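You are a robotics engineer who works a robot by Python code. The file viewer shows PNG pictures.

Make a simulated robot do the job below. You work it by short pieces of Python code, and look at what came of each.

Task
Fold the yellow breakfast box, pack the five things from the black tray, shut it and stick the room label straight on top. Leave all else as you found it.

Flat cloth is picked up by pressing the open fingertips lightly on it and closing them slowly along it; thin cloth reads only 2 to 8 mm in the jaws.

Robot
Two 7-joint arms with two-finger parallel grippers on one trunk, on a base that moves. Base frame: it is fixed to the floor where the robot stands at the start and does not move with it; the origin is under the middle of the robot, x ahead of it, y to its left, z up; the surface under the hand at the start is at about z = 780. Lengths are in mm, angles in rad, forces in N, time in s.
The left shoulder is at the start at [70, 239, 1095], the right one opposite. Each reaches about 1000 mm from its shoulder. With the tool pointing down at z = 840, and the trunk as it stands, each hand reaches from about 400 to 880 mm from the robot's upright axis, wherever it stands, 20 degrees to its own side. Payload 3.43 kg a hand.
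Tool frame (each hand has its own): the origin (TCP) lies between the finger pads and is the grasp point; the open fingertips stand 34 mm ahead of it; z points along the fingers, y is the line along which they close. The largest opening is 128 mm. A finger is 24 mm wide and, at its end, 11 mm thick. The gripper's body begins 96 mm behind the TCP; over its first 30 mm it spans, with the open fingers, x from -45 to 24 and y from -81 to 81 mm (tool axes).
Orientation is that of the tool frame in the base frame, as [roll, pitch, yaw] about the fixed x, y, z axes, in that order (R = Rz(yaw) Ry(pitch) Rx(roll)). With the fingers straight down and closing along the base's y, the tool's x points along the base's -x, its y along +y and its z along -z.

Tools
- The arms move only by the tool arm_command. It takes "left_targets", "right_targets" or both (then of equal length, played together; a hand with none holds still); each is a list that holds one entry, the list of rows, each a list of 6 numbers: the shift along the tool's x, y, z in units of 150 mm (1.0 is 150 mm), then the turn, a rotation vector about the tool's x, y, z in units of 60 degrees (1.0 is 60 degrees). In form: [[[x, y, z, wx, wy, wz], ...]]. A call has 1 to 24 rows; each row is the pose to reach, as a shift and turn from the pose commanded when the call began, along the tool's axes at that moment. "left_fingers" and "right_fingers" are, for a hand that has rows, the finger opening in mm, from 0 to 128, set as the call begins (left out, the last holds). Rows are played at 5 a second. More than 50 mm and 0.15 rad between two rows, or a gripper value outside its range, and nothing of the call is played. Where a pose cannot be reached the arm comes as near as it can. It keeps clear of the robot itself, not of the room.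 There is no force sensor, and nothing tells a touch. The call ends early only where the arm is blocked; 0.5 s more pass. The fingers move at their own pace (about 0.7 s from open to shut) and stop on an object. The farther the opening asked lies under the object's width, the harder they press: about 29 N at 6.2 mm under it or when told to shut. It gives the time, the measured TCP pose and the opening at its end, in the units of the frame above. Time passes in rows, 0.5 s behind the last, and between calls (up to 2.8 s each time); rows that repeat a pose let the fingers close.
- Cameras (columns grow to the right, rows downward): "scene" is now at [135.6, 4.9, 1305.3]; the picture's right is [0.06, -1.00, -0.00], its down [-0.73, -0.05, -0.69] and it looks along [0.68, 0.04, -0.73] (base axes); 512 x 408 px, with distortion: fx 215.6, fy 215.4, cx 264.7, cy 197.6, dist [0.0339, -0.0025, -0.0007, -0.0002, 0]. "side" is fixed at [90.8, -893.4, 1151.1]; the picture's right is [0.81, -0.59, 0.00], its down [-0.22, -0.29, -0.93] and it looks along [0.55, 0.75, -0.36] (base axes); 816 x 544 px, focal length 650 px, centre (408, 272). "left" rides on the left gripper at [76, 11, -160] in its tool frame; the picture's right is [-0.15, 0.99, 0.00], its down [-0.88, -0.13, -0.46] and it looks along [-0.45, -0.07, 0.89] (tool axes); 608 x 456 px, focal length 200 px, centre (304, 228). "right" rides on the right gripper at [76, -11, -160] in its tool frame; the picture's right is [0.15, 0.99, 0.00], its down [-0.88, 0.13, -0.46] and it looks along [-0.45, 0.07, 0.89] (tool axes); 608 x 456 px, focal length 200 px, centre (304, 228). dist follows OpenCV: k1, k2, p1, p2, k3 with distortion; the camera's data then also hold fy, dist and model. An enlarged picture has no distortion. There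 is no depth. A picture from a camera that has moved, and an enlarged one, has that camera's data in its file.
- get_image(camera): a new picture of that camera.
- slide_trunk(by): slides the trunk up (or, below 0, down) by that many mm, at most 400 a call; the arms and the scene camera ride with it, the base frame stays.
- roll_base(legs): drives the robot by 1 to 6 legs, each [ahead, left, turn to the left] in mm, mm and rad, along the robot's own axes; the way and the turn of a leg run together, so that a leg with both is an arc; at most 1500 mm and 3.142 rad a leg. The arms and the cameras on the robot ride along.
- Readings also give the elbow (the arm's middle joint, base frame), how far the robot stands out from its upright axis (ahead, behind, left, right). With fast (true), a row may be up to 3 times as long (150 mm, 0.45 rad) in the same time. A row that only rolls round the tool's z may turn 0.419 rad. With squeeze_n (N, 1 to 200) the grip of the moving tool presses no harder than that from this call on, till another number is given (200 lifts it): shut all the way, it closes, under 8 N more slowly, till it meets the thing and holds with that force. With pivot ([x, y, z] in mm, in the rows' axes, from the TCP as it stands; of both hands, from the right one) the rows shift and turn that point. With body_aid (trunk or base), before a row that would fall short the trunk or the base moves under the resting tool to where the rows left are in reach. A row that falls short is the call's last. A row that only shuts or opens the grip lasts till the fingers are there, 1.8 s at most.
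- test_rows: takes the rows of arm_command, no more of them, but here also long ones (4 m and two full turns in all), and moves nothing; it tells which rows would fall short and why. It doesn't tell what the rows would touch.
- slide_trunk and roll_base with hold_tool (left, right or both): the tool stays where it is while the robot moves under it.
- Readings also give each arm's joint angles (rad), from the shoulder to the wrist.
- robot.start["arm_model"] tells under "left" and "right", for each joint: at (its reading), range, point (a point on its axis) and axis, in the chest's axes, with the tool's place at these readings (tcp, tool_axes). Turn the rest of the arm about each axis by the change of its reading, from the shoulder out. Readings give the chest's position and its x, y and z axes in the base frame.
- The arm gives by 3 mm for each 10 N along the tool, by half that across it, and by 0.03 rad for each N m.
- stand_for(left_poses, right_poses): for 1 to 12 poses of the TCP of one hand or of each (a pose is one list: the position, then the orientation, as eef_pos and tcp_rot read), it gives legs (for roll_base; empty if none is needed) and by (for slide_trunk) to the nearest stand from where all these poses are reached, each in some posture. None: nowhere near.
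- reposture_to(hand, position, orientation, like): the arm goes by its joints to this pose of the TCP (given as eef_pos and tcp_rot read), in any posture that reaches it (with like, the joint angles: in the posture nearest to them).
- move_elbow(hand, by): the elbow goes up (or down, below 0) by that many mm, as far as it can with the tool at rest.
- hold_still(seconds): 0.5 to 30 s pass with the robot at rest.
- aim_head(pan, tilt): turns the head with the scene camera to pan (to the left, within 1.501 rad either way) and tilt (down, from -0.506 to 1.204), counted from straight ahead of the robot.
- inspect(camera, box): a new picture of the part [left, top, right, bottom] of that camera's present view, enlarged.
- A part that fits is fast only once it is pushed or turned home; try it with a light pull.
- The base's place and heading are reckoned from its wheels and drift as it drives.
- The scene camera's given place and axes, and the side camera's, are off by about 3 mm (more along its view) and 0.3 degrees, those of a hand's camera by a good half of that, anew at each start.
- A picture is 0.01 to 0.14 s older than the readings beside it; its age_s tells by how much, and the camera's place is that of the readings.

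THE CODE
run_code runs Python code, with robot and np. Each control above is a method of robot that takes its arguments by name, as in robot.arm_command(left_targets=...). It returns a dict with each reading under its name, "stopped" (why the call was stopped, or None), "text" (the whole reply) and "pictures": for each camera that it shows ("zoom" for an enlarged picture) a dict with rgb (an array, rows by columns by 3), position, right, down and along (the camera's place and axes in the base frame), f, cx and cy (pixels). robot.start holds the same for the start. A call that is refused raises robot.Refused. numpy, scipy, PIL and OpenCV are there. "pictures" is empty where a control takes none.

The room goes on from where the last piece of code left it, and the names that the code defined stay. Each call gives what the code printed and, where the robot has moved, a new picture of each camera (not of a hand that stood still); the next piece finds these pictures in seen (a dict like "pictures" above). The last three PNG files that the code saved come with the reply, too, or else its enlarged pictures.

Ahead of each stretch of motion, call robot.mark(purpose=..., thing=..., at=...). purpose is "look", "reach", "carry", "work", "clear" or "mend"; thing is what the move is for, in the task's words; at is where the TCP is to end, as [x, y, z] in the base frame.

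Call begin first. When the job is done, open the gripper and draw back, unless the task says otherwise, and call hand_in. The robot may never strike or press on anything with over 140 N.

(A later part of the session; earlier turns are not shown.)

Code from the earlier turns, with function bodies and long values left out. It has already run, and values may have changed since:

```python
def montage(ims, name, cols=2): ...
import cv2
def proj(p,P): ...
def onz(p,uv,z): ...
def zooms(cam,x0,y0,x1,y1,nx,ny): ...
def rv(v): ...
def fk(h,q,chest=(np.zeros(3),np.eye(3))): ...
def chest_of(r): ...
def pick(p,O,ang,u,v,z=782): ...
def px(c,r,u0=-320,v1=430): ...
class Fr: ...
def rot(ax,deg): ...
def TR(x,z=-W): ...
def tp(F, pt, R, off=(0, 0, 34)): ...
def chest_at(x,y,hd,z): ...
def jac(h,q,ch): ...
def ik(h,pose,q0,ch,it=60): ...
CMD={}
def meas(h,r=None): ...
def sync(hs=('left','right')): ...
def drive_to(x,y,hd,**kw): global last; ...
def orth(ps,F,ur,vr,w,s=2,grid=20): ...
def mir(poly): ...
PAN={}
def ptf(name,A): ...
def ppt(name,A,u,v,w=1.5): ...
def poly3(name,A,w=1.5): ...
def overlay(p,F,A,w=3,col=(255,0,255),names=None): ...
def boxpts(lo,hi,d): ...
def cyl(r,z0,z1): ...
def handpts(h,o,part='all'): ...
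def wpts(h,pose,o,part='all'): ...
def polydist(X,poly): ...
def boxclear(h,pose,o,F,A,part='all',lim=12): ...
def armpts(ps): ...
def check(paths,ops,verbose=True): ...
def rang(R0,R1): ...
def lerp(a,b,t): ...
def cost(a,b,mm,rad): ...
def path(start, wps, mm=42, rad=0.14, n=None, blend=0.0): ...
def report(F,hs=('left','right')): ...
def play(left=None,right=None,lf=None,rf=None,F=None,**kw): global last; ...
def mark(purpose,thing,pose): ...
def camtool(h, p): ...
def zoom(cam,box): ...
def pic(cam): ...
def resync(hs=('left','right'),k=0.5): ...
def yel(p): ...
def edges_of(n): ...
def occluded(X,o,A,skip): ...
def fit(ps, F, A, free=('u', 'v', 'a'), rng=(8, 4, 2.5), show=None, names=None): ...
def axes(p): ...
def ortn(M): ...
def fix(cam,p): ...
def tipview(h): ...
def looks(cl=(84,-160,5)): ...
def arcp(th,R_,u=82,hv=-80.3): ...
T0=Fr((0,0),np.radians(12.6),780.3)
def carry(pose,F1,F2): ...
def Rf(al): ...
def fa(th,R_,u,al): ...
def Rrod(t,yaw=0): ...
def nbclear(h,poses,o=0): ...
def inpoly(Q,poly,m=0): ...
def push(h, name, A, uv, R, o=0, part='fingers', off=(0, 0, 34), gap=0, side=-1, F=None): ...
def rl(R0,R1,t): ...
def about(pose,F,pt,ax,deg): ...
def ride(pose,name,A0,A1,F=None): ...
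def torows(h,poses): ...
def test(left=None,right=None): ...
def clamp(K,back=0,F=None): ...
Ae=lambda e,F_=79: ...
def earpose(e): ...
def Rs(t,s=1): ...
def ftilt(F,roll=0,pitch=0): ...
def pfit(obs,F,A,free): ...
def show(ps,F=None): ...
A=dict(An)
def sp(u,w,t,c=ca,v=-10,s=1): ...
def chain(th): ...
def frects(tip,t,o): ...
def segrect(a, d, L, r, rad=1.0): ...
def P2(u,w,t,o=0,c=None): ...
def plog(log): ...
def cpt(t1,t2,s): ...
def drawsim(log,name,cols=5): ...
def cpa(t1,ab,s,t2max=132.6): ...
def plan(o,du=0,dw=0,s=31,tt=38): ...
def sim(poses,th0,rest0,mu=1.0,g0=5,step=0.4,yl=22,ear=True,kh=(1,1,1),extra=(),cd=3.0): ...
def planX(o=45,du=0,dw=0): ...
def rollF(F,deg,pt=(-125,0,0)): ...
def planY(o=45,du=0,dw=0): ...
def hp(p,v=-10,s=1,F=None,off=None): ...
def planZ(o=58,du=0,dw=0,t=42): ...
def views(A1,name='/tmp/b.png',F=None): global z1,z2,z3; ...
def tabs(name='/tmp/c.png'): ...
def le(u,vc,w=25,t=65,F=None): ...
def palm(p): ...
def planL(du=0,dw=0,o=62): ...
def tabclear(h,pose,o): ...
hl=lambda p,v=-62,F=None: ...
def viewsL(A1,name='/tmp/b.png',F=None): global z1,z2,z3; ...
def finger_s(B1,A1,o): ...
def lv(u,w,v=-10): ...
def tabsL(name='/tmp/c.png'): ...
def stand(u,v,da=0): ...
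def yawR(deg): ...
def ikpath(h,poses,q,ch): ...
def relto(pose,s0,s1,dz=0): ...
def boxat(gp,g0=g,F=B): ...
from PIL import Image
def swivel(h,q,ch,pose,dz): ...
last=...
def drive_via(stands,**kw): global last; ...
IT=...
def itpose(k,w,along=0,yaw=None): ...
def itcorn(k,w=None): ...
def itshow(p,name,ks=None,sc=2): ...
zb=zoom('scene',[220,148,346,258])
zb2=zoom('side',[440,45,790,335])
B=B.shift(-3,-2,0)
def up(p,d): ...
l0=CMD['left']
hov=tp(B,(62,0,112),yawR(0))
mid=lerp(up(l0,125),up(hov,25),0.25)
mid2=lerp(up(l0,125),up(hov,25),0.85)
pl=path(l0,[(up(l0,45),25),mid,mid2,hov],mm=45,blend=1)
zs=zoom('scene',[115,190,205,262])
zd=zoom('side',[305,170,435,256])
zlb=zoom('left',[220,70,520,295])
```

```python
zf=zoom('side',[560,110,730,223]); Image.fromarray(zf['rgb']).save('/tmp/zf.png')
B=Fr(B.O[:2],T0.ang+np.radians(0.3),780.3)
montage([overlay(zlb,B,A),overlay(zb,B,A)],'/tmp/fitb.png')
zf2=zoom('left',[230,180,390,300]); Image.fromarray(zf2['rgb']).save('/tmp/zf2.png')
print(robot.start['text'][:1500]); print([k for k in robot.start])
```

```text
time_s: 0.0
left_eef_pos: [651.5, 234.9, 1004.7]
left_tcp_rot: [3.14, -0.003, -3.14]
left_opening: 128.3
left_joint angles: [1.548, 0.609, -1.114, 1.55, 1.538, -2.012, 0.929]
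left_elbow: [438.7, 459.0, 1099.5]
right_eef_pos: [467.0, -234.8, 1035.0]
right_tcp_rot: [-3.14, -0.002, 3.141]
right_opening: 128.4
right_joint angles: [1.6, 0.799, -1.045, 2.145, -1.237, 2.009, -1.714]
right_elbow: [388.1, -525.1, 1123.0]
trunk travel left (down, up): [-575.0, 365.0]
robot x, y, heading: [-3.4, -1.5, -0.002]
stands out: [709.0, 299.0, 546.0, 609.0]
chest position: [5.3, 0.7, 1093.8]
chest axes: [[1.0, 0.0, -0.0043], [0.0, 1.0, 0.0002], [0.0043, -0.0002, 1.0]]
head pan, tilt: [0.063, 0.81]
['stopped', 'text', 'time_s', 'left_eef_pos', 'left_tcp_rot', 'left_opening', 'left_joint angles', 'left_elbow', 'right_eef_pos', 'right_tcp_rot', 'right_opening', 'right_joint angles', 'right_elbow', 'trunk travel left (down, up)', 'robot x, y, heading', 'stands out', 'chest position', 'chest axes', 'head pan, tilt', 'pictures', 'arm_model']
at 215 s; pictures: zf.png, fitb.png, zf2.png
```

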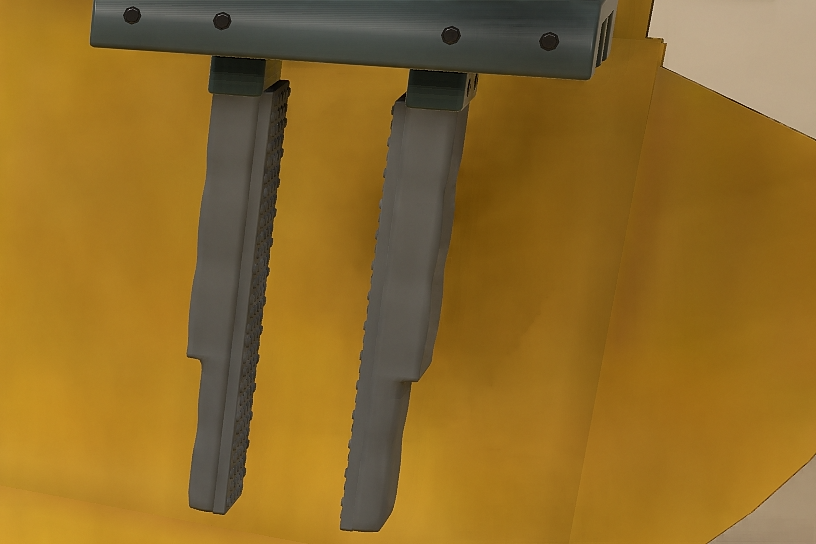

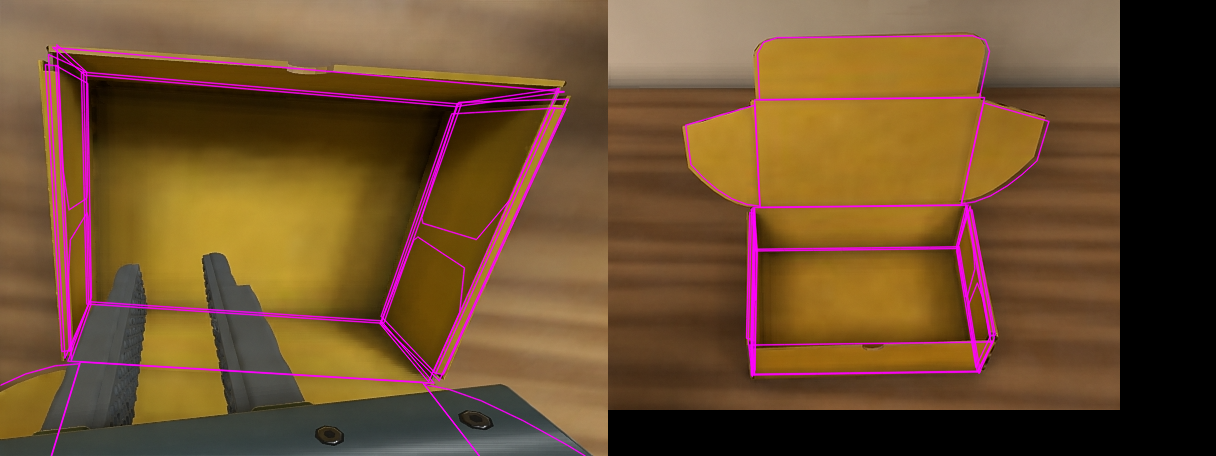

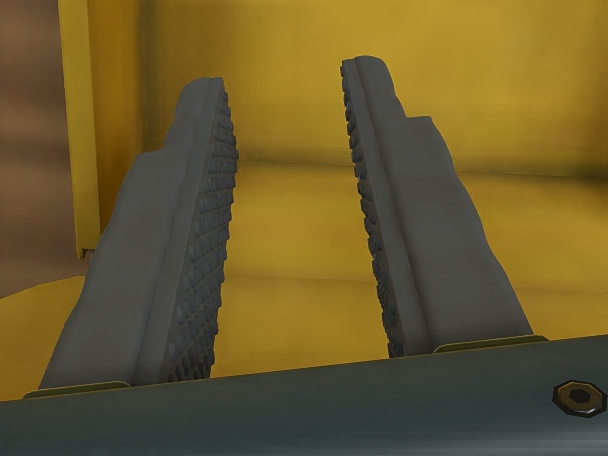

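```python
a_,b_=[T0.inv(onz(zs,q,780.3+34)) for q in ((379/2,617/2),(516/2,593/2))]
o_=[T0.inv(x) for x in itcorn('oj')]
print(a_,b_,np.round(o_,1))
e=b_-a_; ang=np.degrees(np.arctan2(e[1],e[0])); print(ang)
n=np.array([-e[1],e[0]])/np.linalg.norm(e[:2]); c=(a_+b_)[:2]/2+n*83.5/2; print(c)
IT['oj'].update(c=tuple(c),a=90+ang)
l0=CMD['left']; hov=itpose('oj',70)
pl=path(l0,[lerp(up(l0,20),up(hov,60),0.2),lerp(up(l0,20),up(hov,60),0.85),hov],mm=47,blend=1)
check({'left':pl},{'left':66}); print([ (T0.inv(p[0])-[0,0,34]).round().tolist() for p in pl]); print([boxclear('left',p,66,B,A) for p in pl])
mark('mend','orange juice',itpose('oj',7))
play(pl,lf=68,F=T0,squeeze_n=200)
zl2=zoom('left',[210,135,430,300]); itshow(zl2,'it')
```

```text
[-43.22 644.2   34.  ] [  1.69 652.85  34.  ] [[-70.  725.2  34. ]
 [-22.8 733.8  34. ]
 [ -7.8 651.6  34. ]
 [-55.  643.   34. ]]
10.90651584883842
[-28.67 689.52]
check 13 rows {'hh': 168.9, 'arm': 175.6, 'sign': 65.3, 'ik': 0.0} {'left': array([ 1.3 ,  0.99, -1.94,  1.55,  1.41, -0.97,  0.84]), 'right': array([ 1.73,  0.77, -2.07,  1.3 , -1.35,  1.23, -1.12])}
[[501.0, 729.0, 120.0], [456.0, 726.0, 126.0], [410.0, 723.0, 130.0], [365.0, 719.0, 131.0], [319.0, 716.0, 131.0], [273.0, 712.0, 131.0], [227.0, 709.0, 131.0], [181.0, 705.0, 131.0], [136.0, 702.0, 131.0], [91.0, 698.0, 128.0], [48.0, 695.0, 117.0], [9.0, 692.0, 96.0], [-29.0, 690.0, 70.0]]
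[{}, {}, {}, {}, {}, {}, {}, {}, {}, {}, {}, {}, {}]
t 218.6 ["left joints allow a turn about the tool's z of: [3.84, -2.094]"]
left tip [-29.3 692.   70.4] meas-cmd [-0.7  2.5  0.4] rot [-0.  -0.1 -0.1] open 68.4 q [1.309, 0.993, -1.937, 1.56, 1.405, -0.983, 0.846] elbow [-172.  448.  533.]
at 219 s; pictures: scene, left, side, it.png
```

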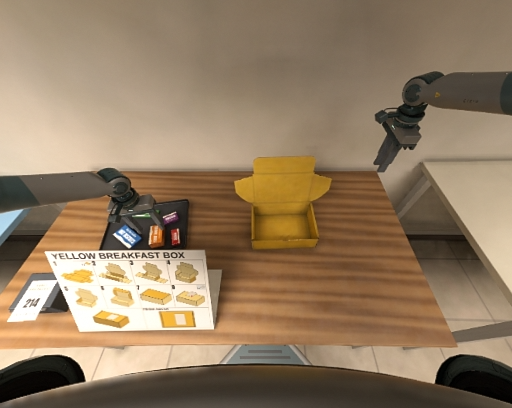

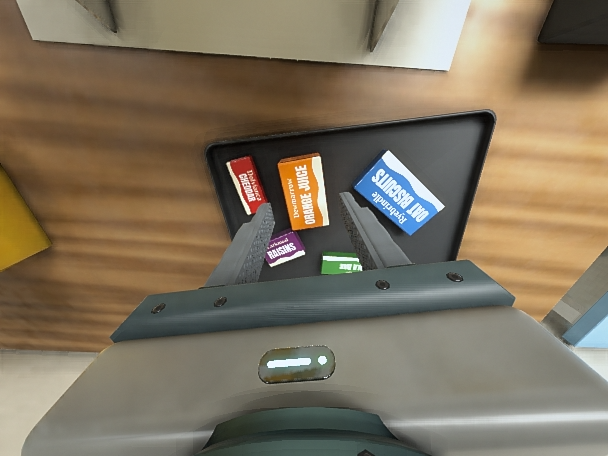

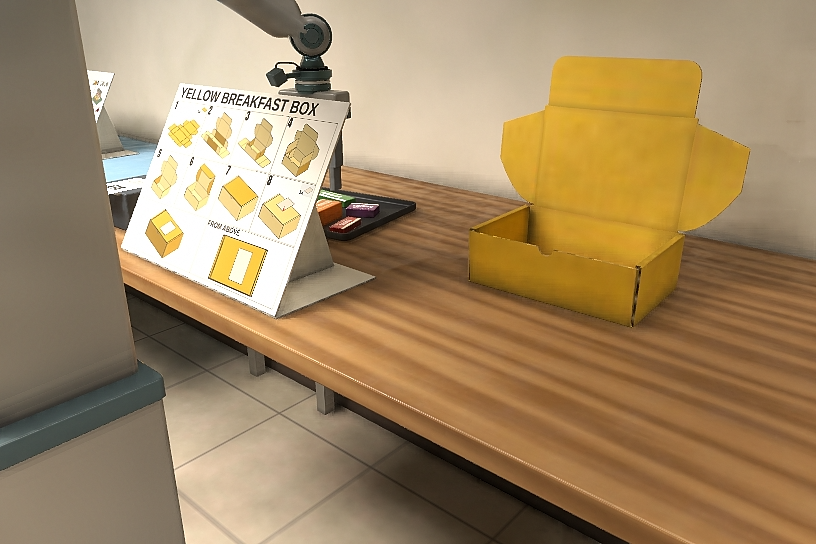

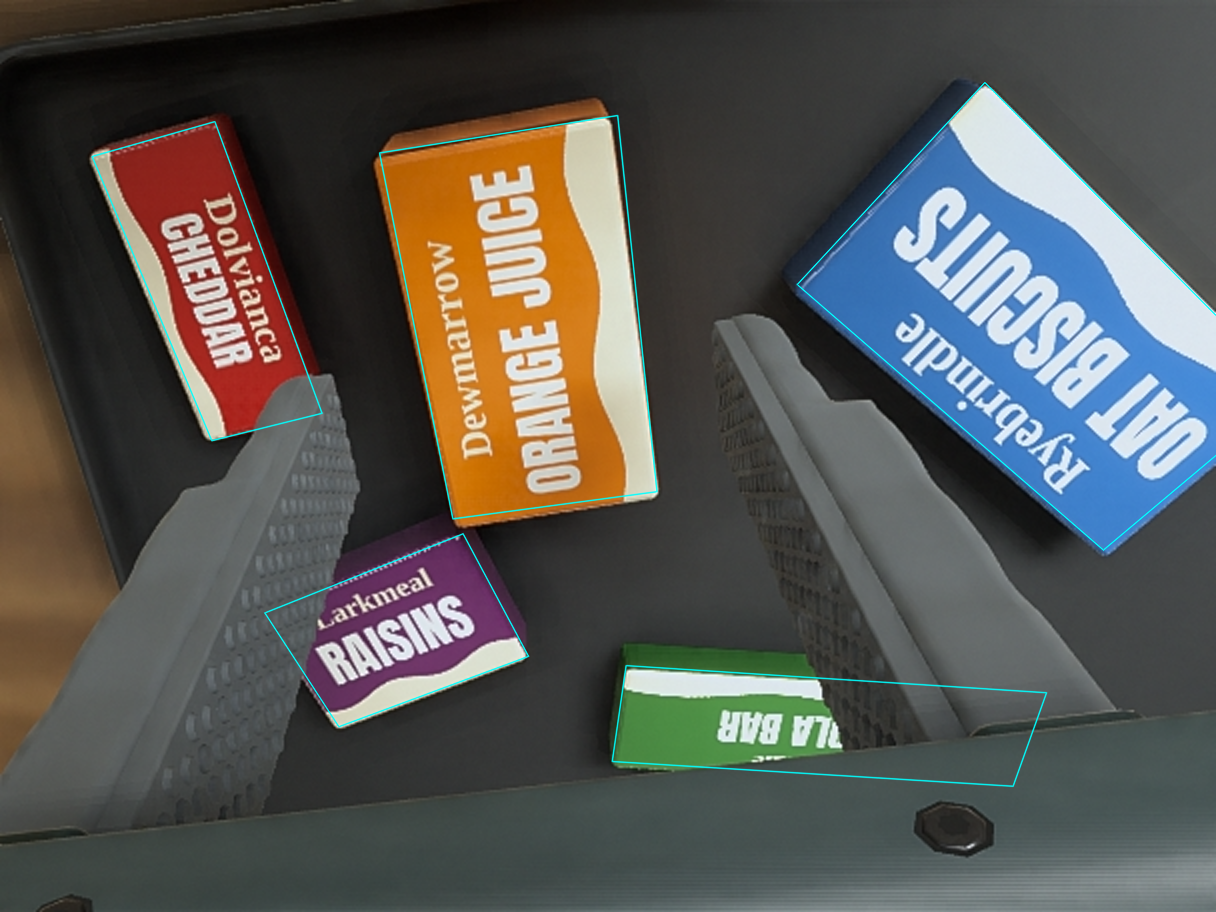

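```python
IT['oj']['c']=(IT['oj']['c'][0]+0.6,IT['oj']['c'][1]+0.6)
pl=path(CMD['left'],[(itpose('oj',22),22),(itpose('oj',6.5),8)],blend=0.5)
mark('reach','orange juice',pl[-1])
if play(pl,F=T0):
    play([CMD['left']],lf=0,F=T0)
    pg=pic('left')
    l0=CMD['left']; mark('carry','orange juice',tp(B,(62,0,6.5),yawR(0)))
    play(path(l0,[(up(l0,12),8),(up(l0,55),22)],blend=0.5),F=T0)
```

```text
t 220.2 ["left joints allow a turn about the tool's z of: [3.84, -2.269]"]
left tip [-28.4 689.7   5.8] meas-cmd [-0.3 -0.4 -0.7] rot [-0.   0.  -0.1] open 68.4 q [1.197, 0.916, -1.951, 1.424, 1.398, -0.873, 0.82] elbow [-151.  458.  498.]
t 221.1 ["left joints allow a turn about the tool's z of: [3.84, -2.269]"]
left tip [-27.7 689.8   5.6] meas-cmd [ 0.3 -0.2 -0.9] rot [-0.1 -0.1  0.1] open 47.6 q [1.197, 0.915, -1.95, 1.424, 1.398, -0.873, 0.82] elbow [-150.  461.  497.]
t 222.5 ["left joints allow a turn about the tool's z of: [3.84, -2.094]"]
left tip [-29.1 689.1  61. ] meas-cmd [-1.1 -1.  -0.5] rot [-0.2 -0.1  0.1] open 47.6 q [1.278, 0.984, -1.922, 1.545, 1.393, -0.976, 0.848] elbow [-172.  448.  528.]
at 222 s; pictures: scene, left, side
```

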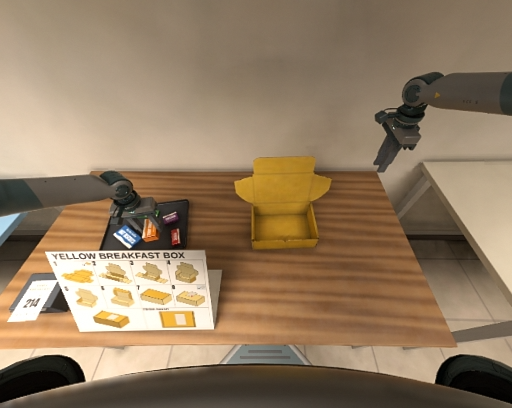

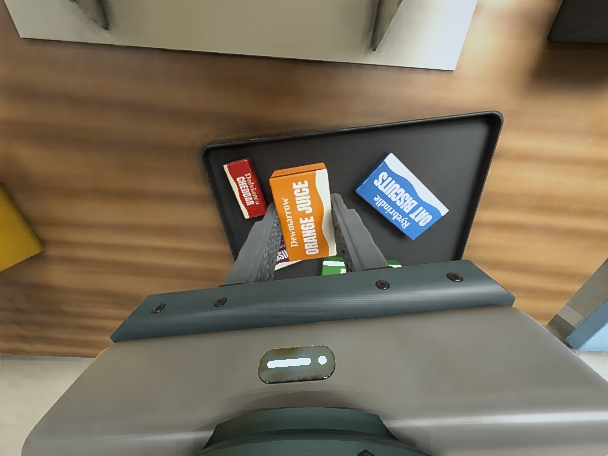

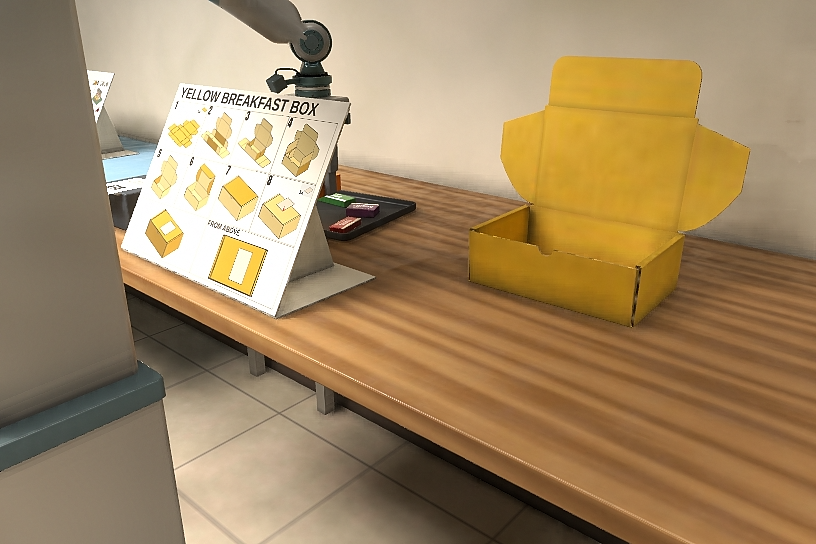

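```python
pn=pic('left')
def crop(p,b=(240,140,380,290),s=4): return cv2.resize(p['rgb'][b[1]:b[3],b[0]:b[2]],None,fx=s,fy=s,interpolation=cv2.INTER_CUBIC)
Image.fromarray(np.hstack([crop(pg),crop(pn)])).save('/tmp/cmp.png')
```

```text
at 222 s; pictures: cmp.png
```

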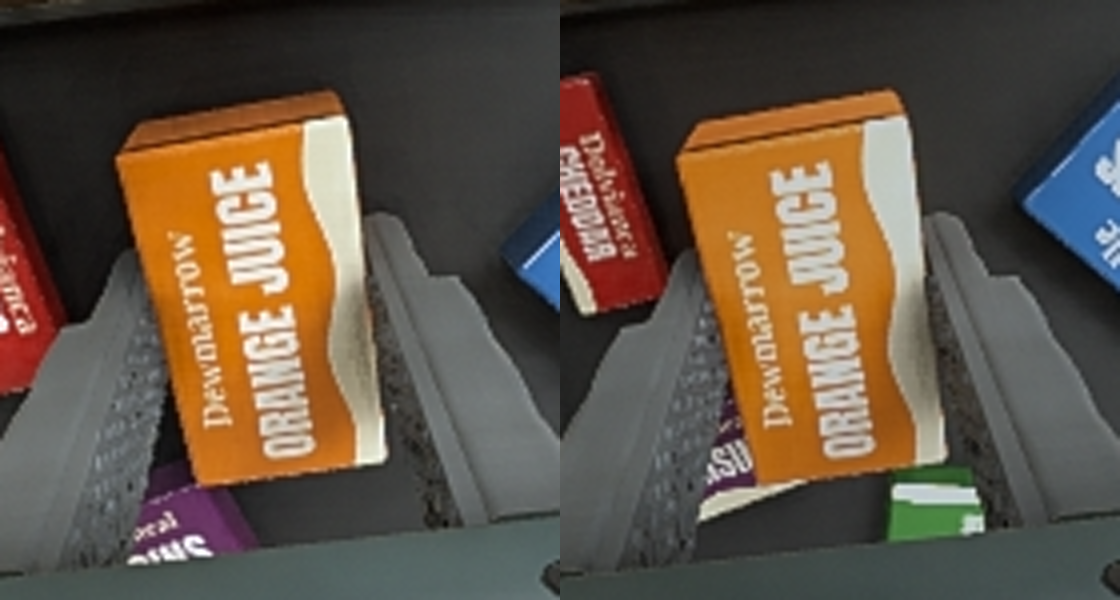

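```python
def tobox(u,v,w,width,yaw=0):
    l0=CMD['left']; tgt=tp(B,(u,v,w),yawR(yaw)); hi=tp(B,(u,v,128),yawR(yaw))
    a=(np.r_[l0[0][:2],hi[0][2]],l0[1])
    m1=lerp(a,hi,0.15); m1=(m1[0],lerp(l0,hi,0.2)[1]); m2=(lerp(a,hi,0.65)[0],hi[1]); m3=lerp(a,hi,0.93); m3=(m3[0],hi[1])
    pl=path(l0,[(m1,35),m2,m3,(up(hi,-22),28),(up(tgt,18),28),(tgt,8)],mm=45,rad=0.145,blend=0.8)
    check({'left':pl},{}); bc=[boxclear('left',p,width,B,A,lim=6) for p in pl]; print([(i,b) for i,b in enumerate(bc) if b])
    print([ (B.inv(p[0])-[0,0,34]).round().astype(int).tolist() for p in pl])
    return pl
pl=tobox(62,0,6.2,48)
mark('carry','orange juice',pl[-1])
play(pl,F=B)
```

```text
check 20 rows {'hh': 140.0, 'arm': 148.0, 'sign': 67.7, 'ik': 0.0} {'left': array([ 1.12, -0.2 , -1.87,  0.81,  1.36, -1.14,  1.15]), 'right': array([ 1.72,  0.77, -2.07,  1.29, -1.35,  1.23, -1.13])}
[(19, {'floor': 3.2})]
[[-486, -25, 83], [-459, -24, 104], [-428, -22, 121], [-388, -20, 128], [-344, -18, 128], [-299, -16, 128], [-254, -14, 128], [-209, -12, 128], [-165, -10, 128], [-120, -8, 128], [-75, -6, 128], [-30, -4, 128], [11, -2, 125], [42, -1, 117], [58, 0, 98], [62, 0, 73], [62, 0, 45], [62, 0, 25], [62, 0, 14], [62, 0, 6]]
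t 227.5 ["left joints allow a turn about the tool's z of: [4.189, -1.92]"]
left tip [62.9 -2.2  5.5] meas-cmd [ 0.9 -2.3 -0.7] rot [ 0.2 -0.  -0. ] open 47.6 q [1.129, -0.182, -1.88, 0.871, 1.351, -1.127, 1.185] elbow [-206. -151.  428.]
at 228 s; pictures: scene, left, side
```

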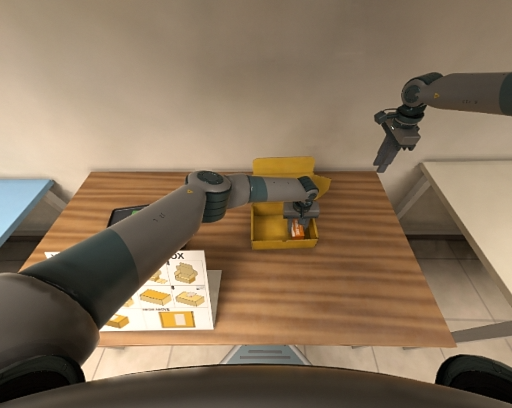

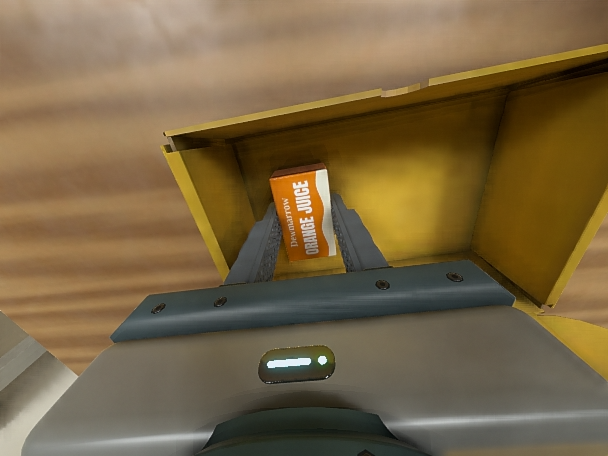

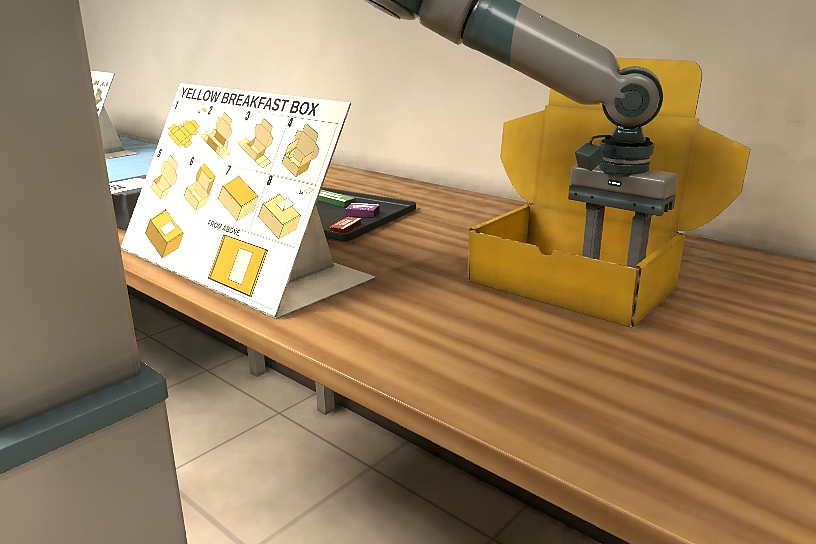

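```python
def toitem(k,opening,yaw=None,along=0,w=60):
    l0=CMD['left']; hov=itpose(k,w,along,yaw); z=B.O[2]+34+122
    a=(np.r_[l0[0][:2],z],l0[1]); b=(np.r_[hov[0][:2],z],hov[1])
    m1=lerp(a,b,0.08); m2=lerp(a,b,0.82); m2=(m2[0],lerp(a,b,0.88)[1])
    pl=[l0]+path(l0,[(up(l0,25),18),(up(a,-22),35),m1,m2,(hov,38)],mm=46,rad=0.145,blend=0.8)
    check({'left':pl},{'left':opening}); bc=[boxclear('left',p,opening,B,A,lim=6) for p in pl]; print([(i,b) for i,b in enumerate(bc) if b])
    print([ (B.inv(p[0])-[0,0,34]).round().astype(int).tolist() for p in pl])
    return pl
pl=toitem('rais',56)
mark('reach','raisins',itpose('rais',6))
play(pl,lf=56,F=T0)
zl2=zoom('left',[210,135,430,300]); itshow(zl2,'it',['rais','ched','gran','oat'])
```

```text
check 18 rows {'hh': 146.9, 'arm': 154.8, 'sign': 126.8, 'ik': 0.0} {'left': array([ 1.29,  0.77, -1.91,  1.21,  1.56, -1.  , -0.61]), 'right': array([ 1.72,  0.77, -2.07,  1.3 , -1.35,  1.23, -1.12])}
[(0, {'floor': 3.2})]
[[62, 0, 6], [62, 0, 25], [62, 0, 51], [58, 0, 82], [38, 3, 107], [0, 7, 119], [-43, 12, 122], [-87, 17, 122], [-131, 22, 122], [-175, 27, 122], [-218, 32, 122], [-262, 37, 122], [-306, 41, 122], [-350, 46, 122], [-389, 51, 114], [-422, 55, 99], [-453, 58, 79], [-484, 61, 60]]
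t 232.8 ["left joints allow a turn about the tool's z of: [2.269, -3.491]"]
left tip [  0.4 778.4  57.8] meas-cmd [-1.3  0.6 -2.2] rot [ 0.2 -0.1 -0.1] open 55.8 q [1.286, 0.778, -1.901, 1.234, 1.539, -0.998, -0.602] elbow [-108.  509.  511.]
at 233 s; pictures: scene, left, side, it.png
```

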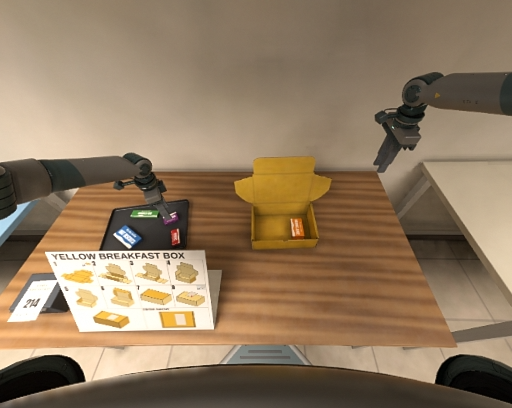

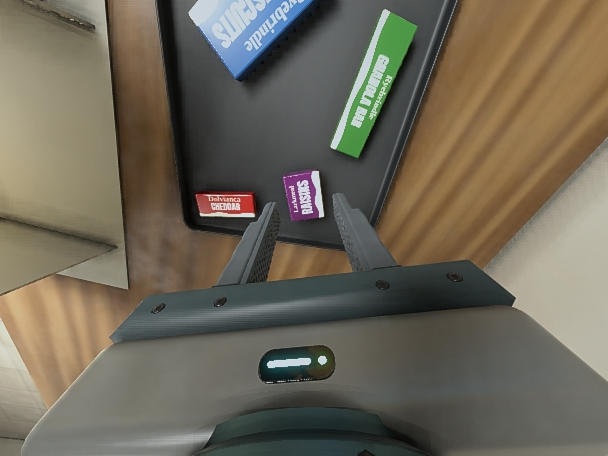

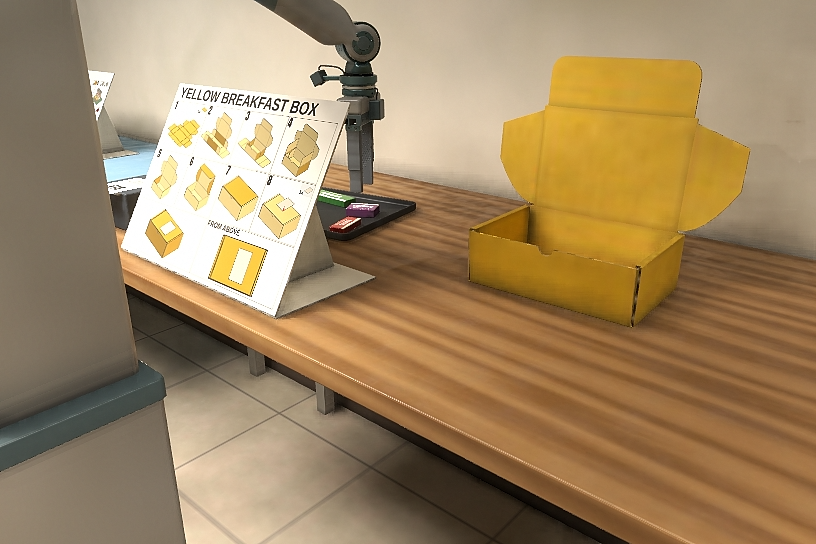

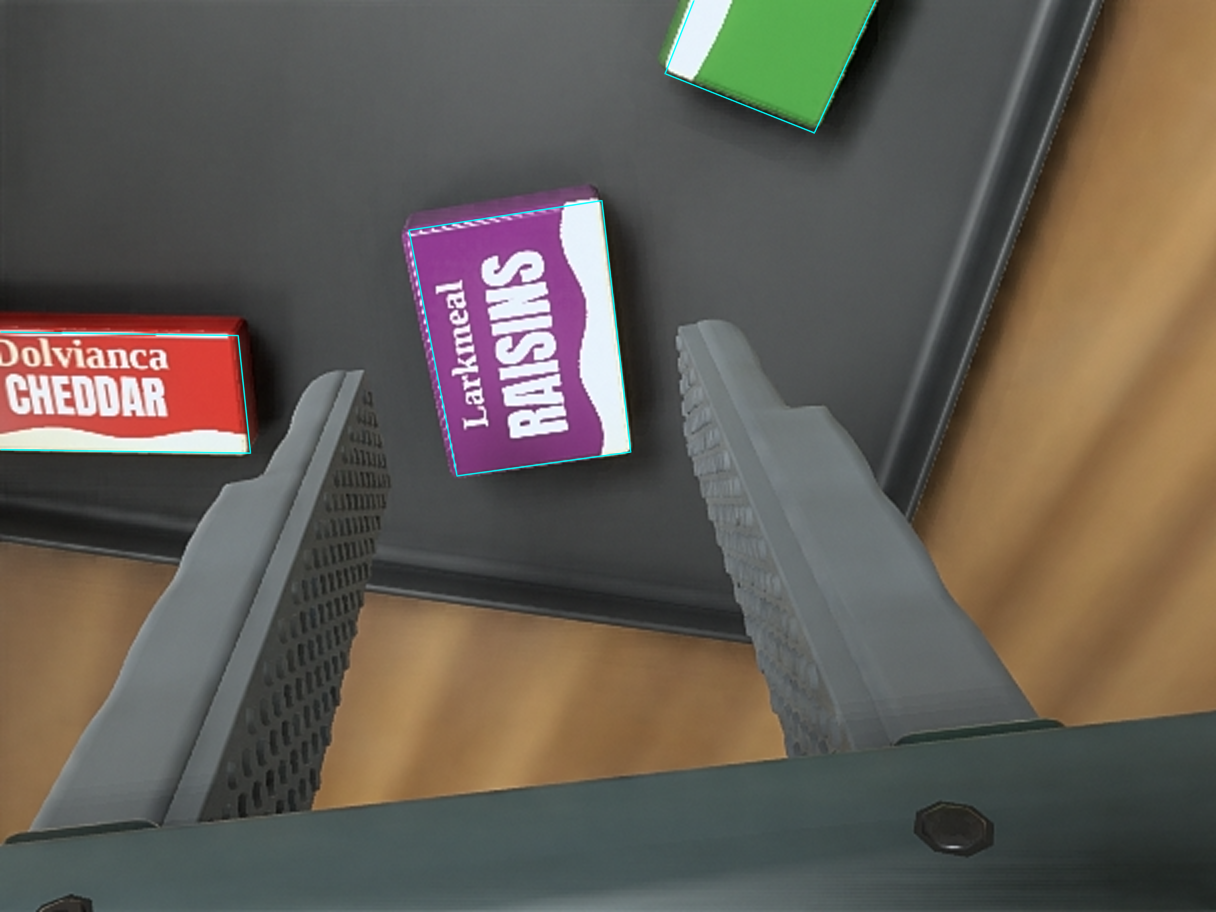

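```python
NAME={'oat':'oat biscuits','oj':'orange juice','ched':'cheddar','rais':'raisins','gran':'granola bar'}
def pick(k,opening=None,yaw=None,along=0,w=5.8):
    global pg
    pl=path(CMD['left'],[(itpose(k,20,along,yaw),22),(itpose(k,w,along,yaw),8)],blend=0.5)
    mark('reach',NAME[k],pl[-1])
    if not play(pl,lf=opening,F=T0): return False
    play([CMD['left']],lf=0,F=T0); pg=pic('left'); o=last['left_opening']
    l0=CMD['left']; mark('carry',NAME[k],tp(B,(0,0,6),yawR(0)))
    play(path(l0,[(up(l0,10),8),(up(l0,50),22)],blend=0.5),F=T0)
    Image.fromarray(np.hstack([crop(pg),crop(pic('left'))])).save('/tmp/cmp.png')
    return abs(last['left_opening']-IT[k]['Wd'])<4 and abs(last['left_opening']-o)<1
zb=zoom('scene',[235,185,335,265]); im=overlay(zb,B,A)
Q=np.array([B.p(62.9+sx*24,-2.2+sy*41.7,33.5) for sx,sy in ((1,1),(1,-1),(-1,-1),(-1,1))])
cv2.polylines(im,[(proj(zb,Q)*16).astype(np.int32)],True,(0,255,255),1,cv2.LINE_AA,4); Image.fromarray(im).save('/tmp/b.png')
ok=pick('rais'); print(ok)
```

```text
t 234.1 ["left joints allow a turn about the tool's z of: [2.269, -3.665]"]
left tip [  2.2 779.1   4. ] meas-cmd [ 0.4  1.4 -1.8] rot [ 0.  -0.2 -0.1] open 55.5 q [1.192, 0.705, -1.899, 1.086, 1.566, -0.925, -0.668] elbow [-84. 513. 478.]
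t 235.0 ["left joints allow a turn about the tool's z of: [2.269, -3.665]"]
left tip [  1.8 779.7   5. ] meas-cmd [ 0.   1.9 -0.8] rot [ 0.2 -0.2 -0.1] open 40.8 q [1.192, 0.707, -1.897, 1.087, 1.564, -0.923, -0.668] elbow [-87. 518. 480.]
t 236.4 ["left joints allow a turn about the tool's z of: [2.269, -3.491]"]
left tip [  2.  777.8  56.2] meas-cmd [0.1 0.  0.4] rot [ 0.1 -0.3 -0.1] open 40.8 q [1.297, 0.777, -1.925, 1.237, 1.553, -0.986, -0.597] elbow [-107.  512.  513.]
True
at 236 s; pictures: scene, left, side, b.png, cmp.png
```

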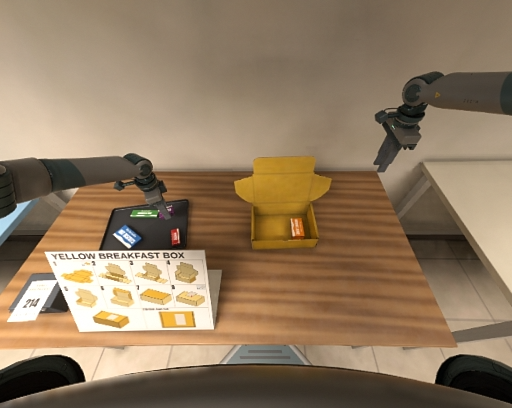

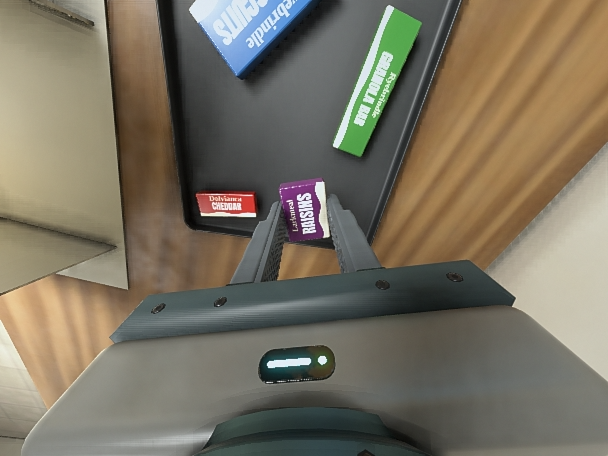

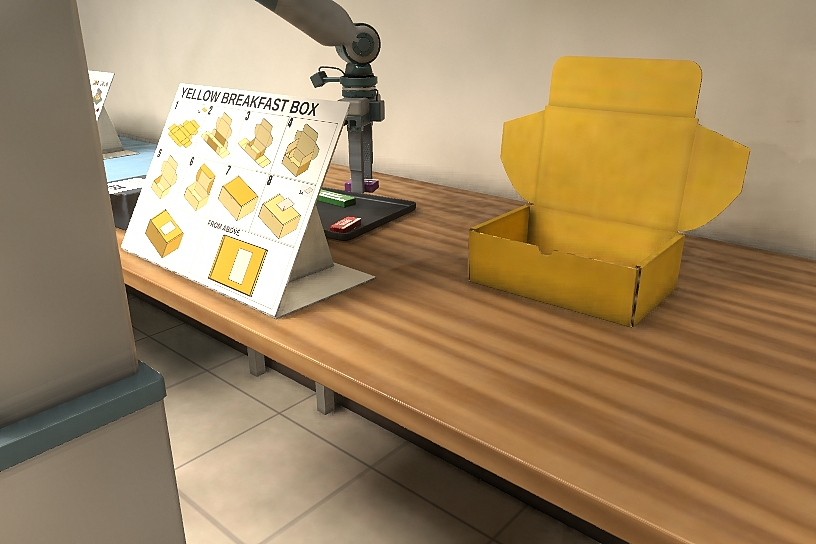

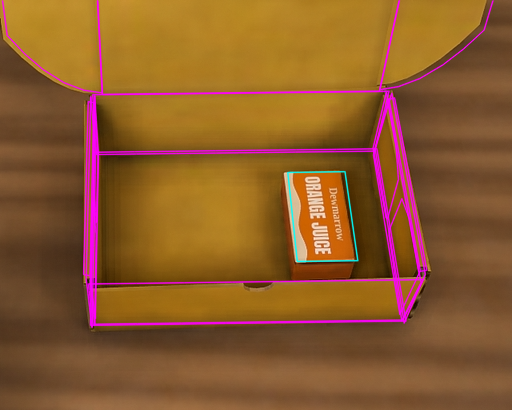

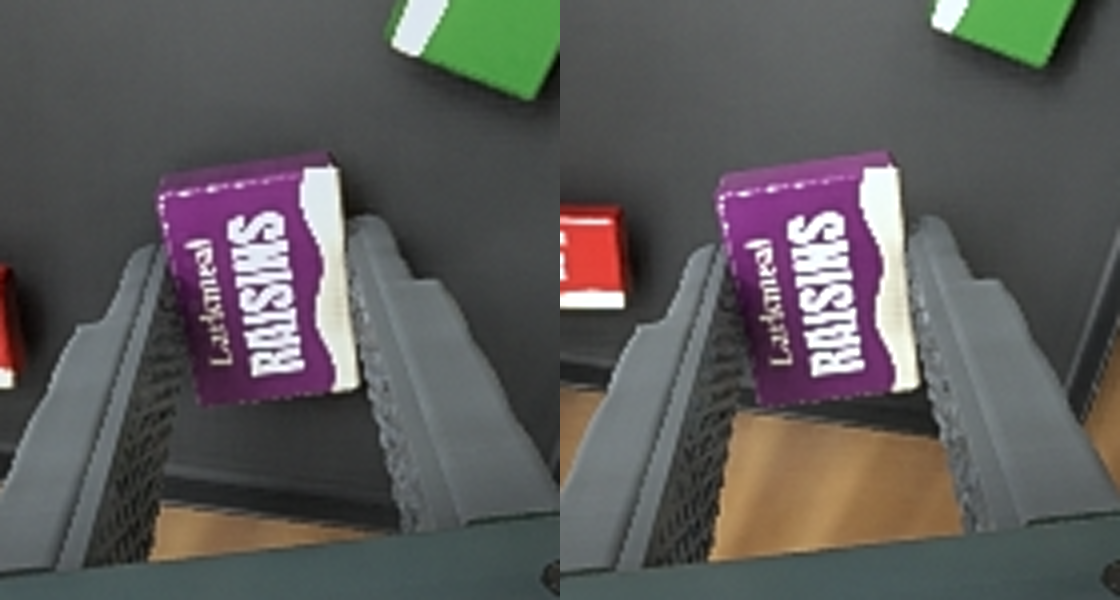

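```python
pl=tobox(-2,-31,5.8,41)
mark('carry','raisins',pl[-1])
if play(pl,F=B) and abs(last['left_opening']-40.8)<1.5:
    pin=pic('left'); Image.fromarray(pin['rgb']).save('/tmp/pin.png')
    pl=toitem('ched',47,along=-8)
    mark('reach','cheddar',itpose('ched',6,-8))
    play(pl,lf=47,F=T0)
    zl2=zoom('left',[210,135,430,300]); itshow(zl2,'it',['ched','gran','oat'])
```

```text
check 19 rows {'hh': 205.3, 'arm': 213.2, 'sign': 118.1, 'ik': 0.1} {'left': array([ 1.17, -0.  , -1.92,  1.18,  1.29, -1.11,  1.34]), 'right': array([ 1.73,  0.78, -2.07,  1.3 , -1.35,  1.23, -1.13])}
[(18, {'floor': 2.8, 'table': 5.8})]
[[-459, 57, 80], [-435, 52, 104], [-407, 47, 122], [-372, 40, 128], [-333, 33, 128], [-294, 25, 128], [-256, 18, 128], [-217, 10, 128], [-177, 3, 128], [-135, -5, 128], [-92, -14, 128], [-51, -22, 126], [-20, -28, 117], [-6, -30, 97], [-2, -31, 72], [-2, -31, 44], [-2, -31, 25], [-2, -31, 14], [-2, -31, 6]]
t 241.2 ["left joints allow a turn about the tool's z of: [4.363, -1.745]"]
left tip [ -0.6 -31.4   7.2] meas-cmd [ 1.3 -0.5  1.4] rot [ 0.1 -0.2 -0.3] open 40.8 q [1.166, 0.009, -1.915, 1.208, 1.274, -1.117, 1.353] elbow [-287. -130.  433.]
check 15 rows {'hh': 210.6, 'arm': 218.4, 'sign': 55.6, 'ik': 0.0} {'left': array([ 1.28,  0.9 , -1.95,  1.64,  1.31, -0.99,  1.16]), 'right': array([ 1.72,  0.77, -2.07,  1.3 , -1.35,  1.23, -1.12])}
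[(0, {'floor': 2.8, 'table': 5.8})]
[[-2, -31, 6], [-2, -31, 26], [-2, -31, 53], [-7, -31, 86], [-29, -31, 111], [-70, -32, 121], [-116, -32, 122], [-162, -33, 122], [-208, -33, 122], [-253, -34, 122], [-299, -34, 122], [-343, -35, 119], [-380, -35, 106], [-410, -36, 83], [-440, -36, 60]]
t 245.8 ["left joints allow a turn about the tool's z of: [4.189, -1.92]"]
left tip [ 47.  680.5  63. ] meas-cmd [1.2 0.1 3. ] rot [-0.1 -0.2 -0.1] open 46.8 q [1.29, 0.906, -1.944, 1.662, 1.307, -1.0, 1.171] elbow [-148.  472.  523.]
at 246 s; pictures: scene, left, side, pin.png, it.png
```

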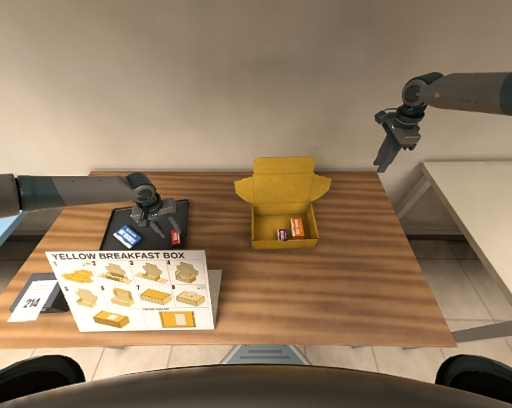

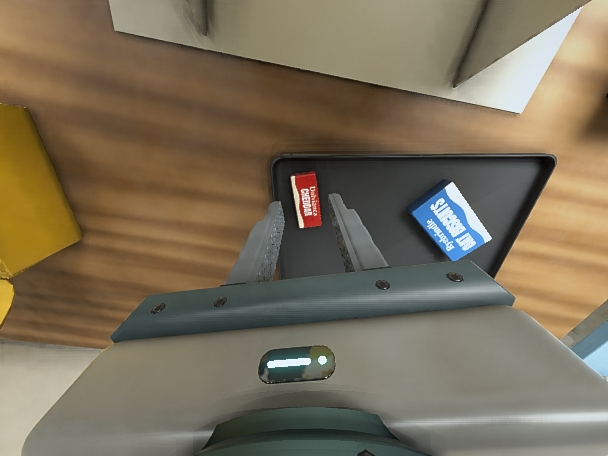

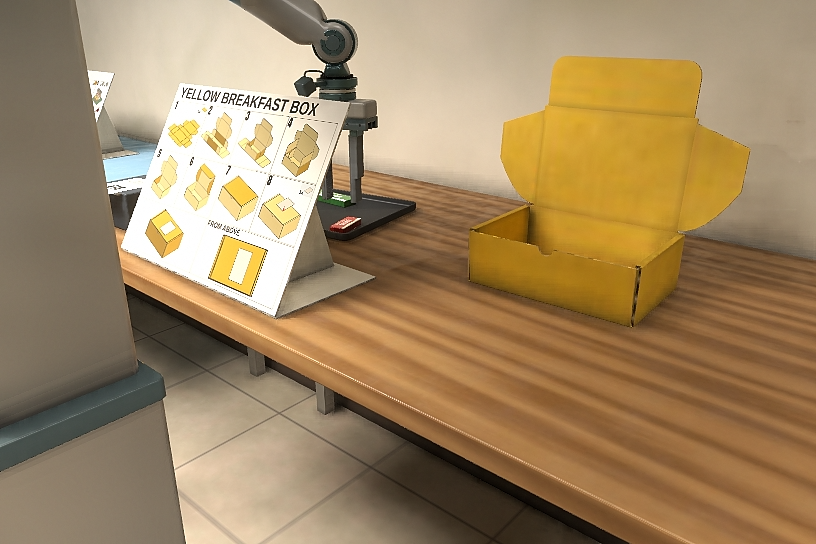

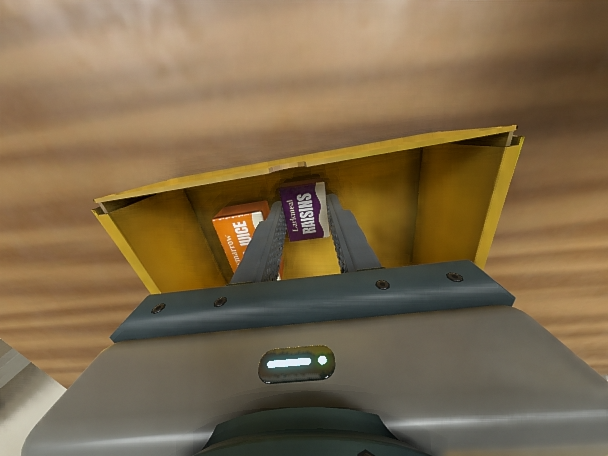

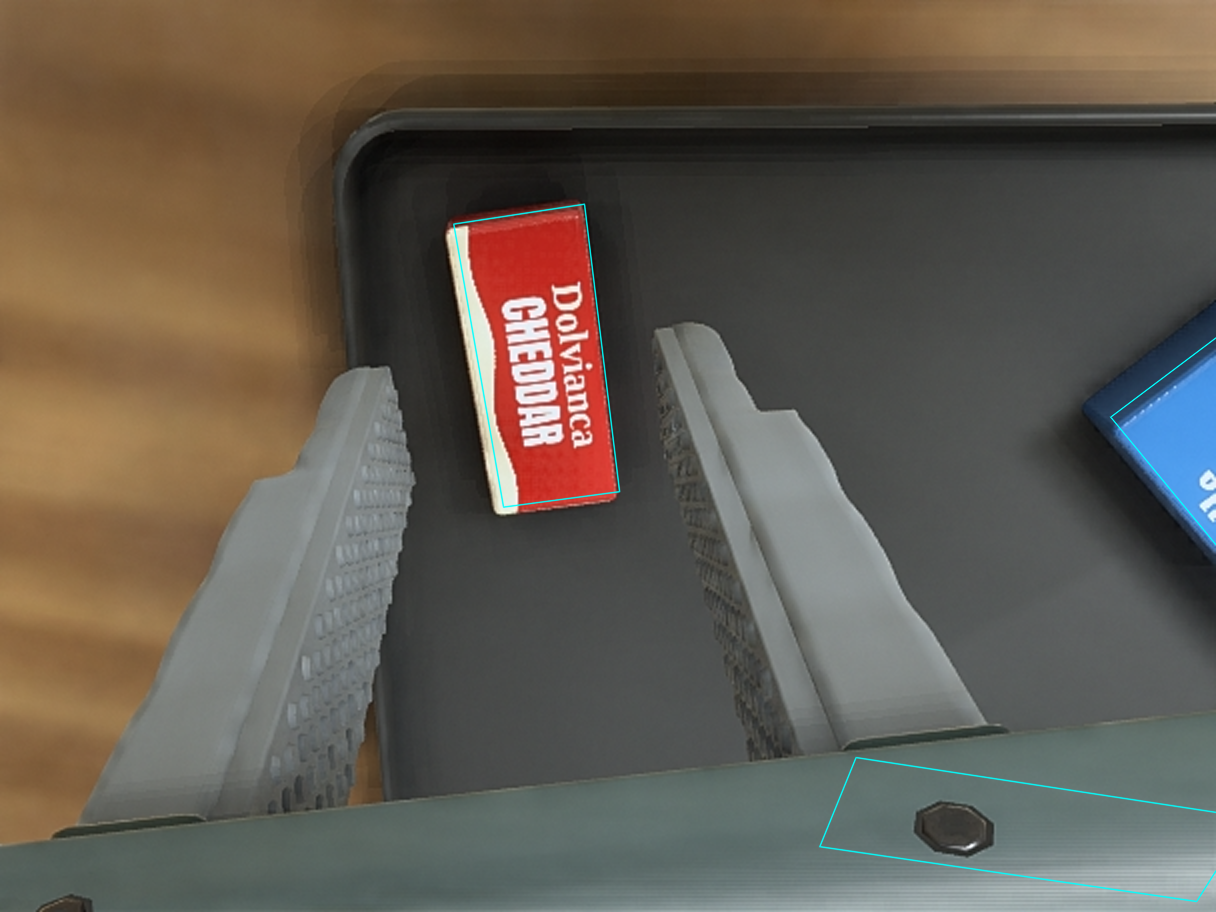

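```python
IT['ched']['c']=(IT['ched']['c'][0]+1.0,IT['ched']['c'][1]+1.0); IT['ched']['Wd']=29
ok=pick('ched',opening=41,along=-8,w=5.5); print(ok)
if ok:
    o=last['left_opening']
    pl=tobox(3,29.5,5.6,29)
    mark('carry','cheddar',pl[-1])
    play(pl,F=B)
```

```text
t 247.2 ["left joints allow a turn about the tool's z of: [4.189, -1.92]"]
left tip [ 47.4 681.4   6.3] meas-cmd [0.5 0.1 0.8] rot [-0.2 -0.3 -0.1] open 40.7 q [1.204, 0.843, -1.963, 1.538, 1.295, -0.908, 1.143] elbow [-128.  479.  492.]
t 247.7 ["left joints allow a turn about the tool's z of: [4.189, -1.92]"]
left tip [ 47.3 681.3   6. ] meas-cmd [ 0.4 -0.2  0.5] rot [ 0.1 -0.3 -0.1] open 28.7 q [1.204, 0.846, -1.963, 1.543, 1.283, -0.902, 1.154] elbow [-130.  484.  491.]
t 249.1 ["left joints allow a turn about the tool's z of: [4.189, -1.92]"]
left tip [ 47.6 680.9  54.4] meas-cmd [ 0.7 -0.7 -1.1] rot [ 0.2 -0.2 -0.1] open 28.7 q [1.274, 0.902, -1.937, 1.655, 1.292, -0.991, 1.175] elbow [-148.  476.  514.]
True
check 18 rows {'hh': 187.1, 'arm': 195.0, 'sign': 60.2, 'ik': 0.0} {'left': array([ 1.14, -0.09, -1.87,  0.87,  1.39, -1.11,  1.09]), 'right': array([ 1.72,  0.77, -2.07,  1.3 , -1.35,  1.23, -1.13])}
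[(17, {'floor': 2.6, 'table': 5.6})]
[[-417, -32, 80], [-394, -29, 104], [-366, -24, 122], [-329, -19, 128], [-287, -13, 128], [-244, -7, 128], [-202, 0, 128], [-160, 6, 128], [-117, 12, 128], [-75, 18, 128], [-37, 24, 125], [-11, 28, 113], [1, 29, 92], [3, 29, 67], [3, 29, 42], [3, 29, 24], [3, 29, 13], [3, 29, 6]]
t 254.1 ["left joints allow a turn about the tool's z of: [4.014, -1.92]"]
left tip [ 3.8 30.3  6. ] meas-cmd [0.6 0.7 0.4] rot [ 0.1 -0.3 -0.1] open 28.7 q [1.145, -0.075, -1.857, 0.904, 1.363, -1.114, 1.103] elbow [-256. -139.  432.]
at 254 s; pictures: scene, left, side, cmp.png
```

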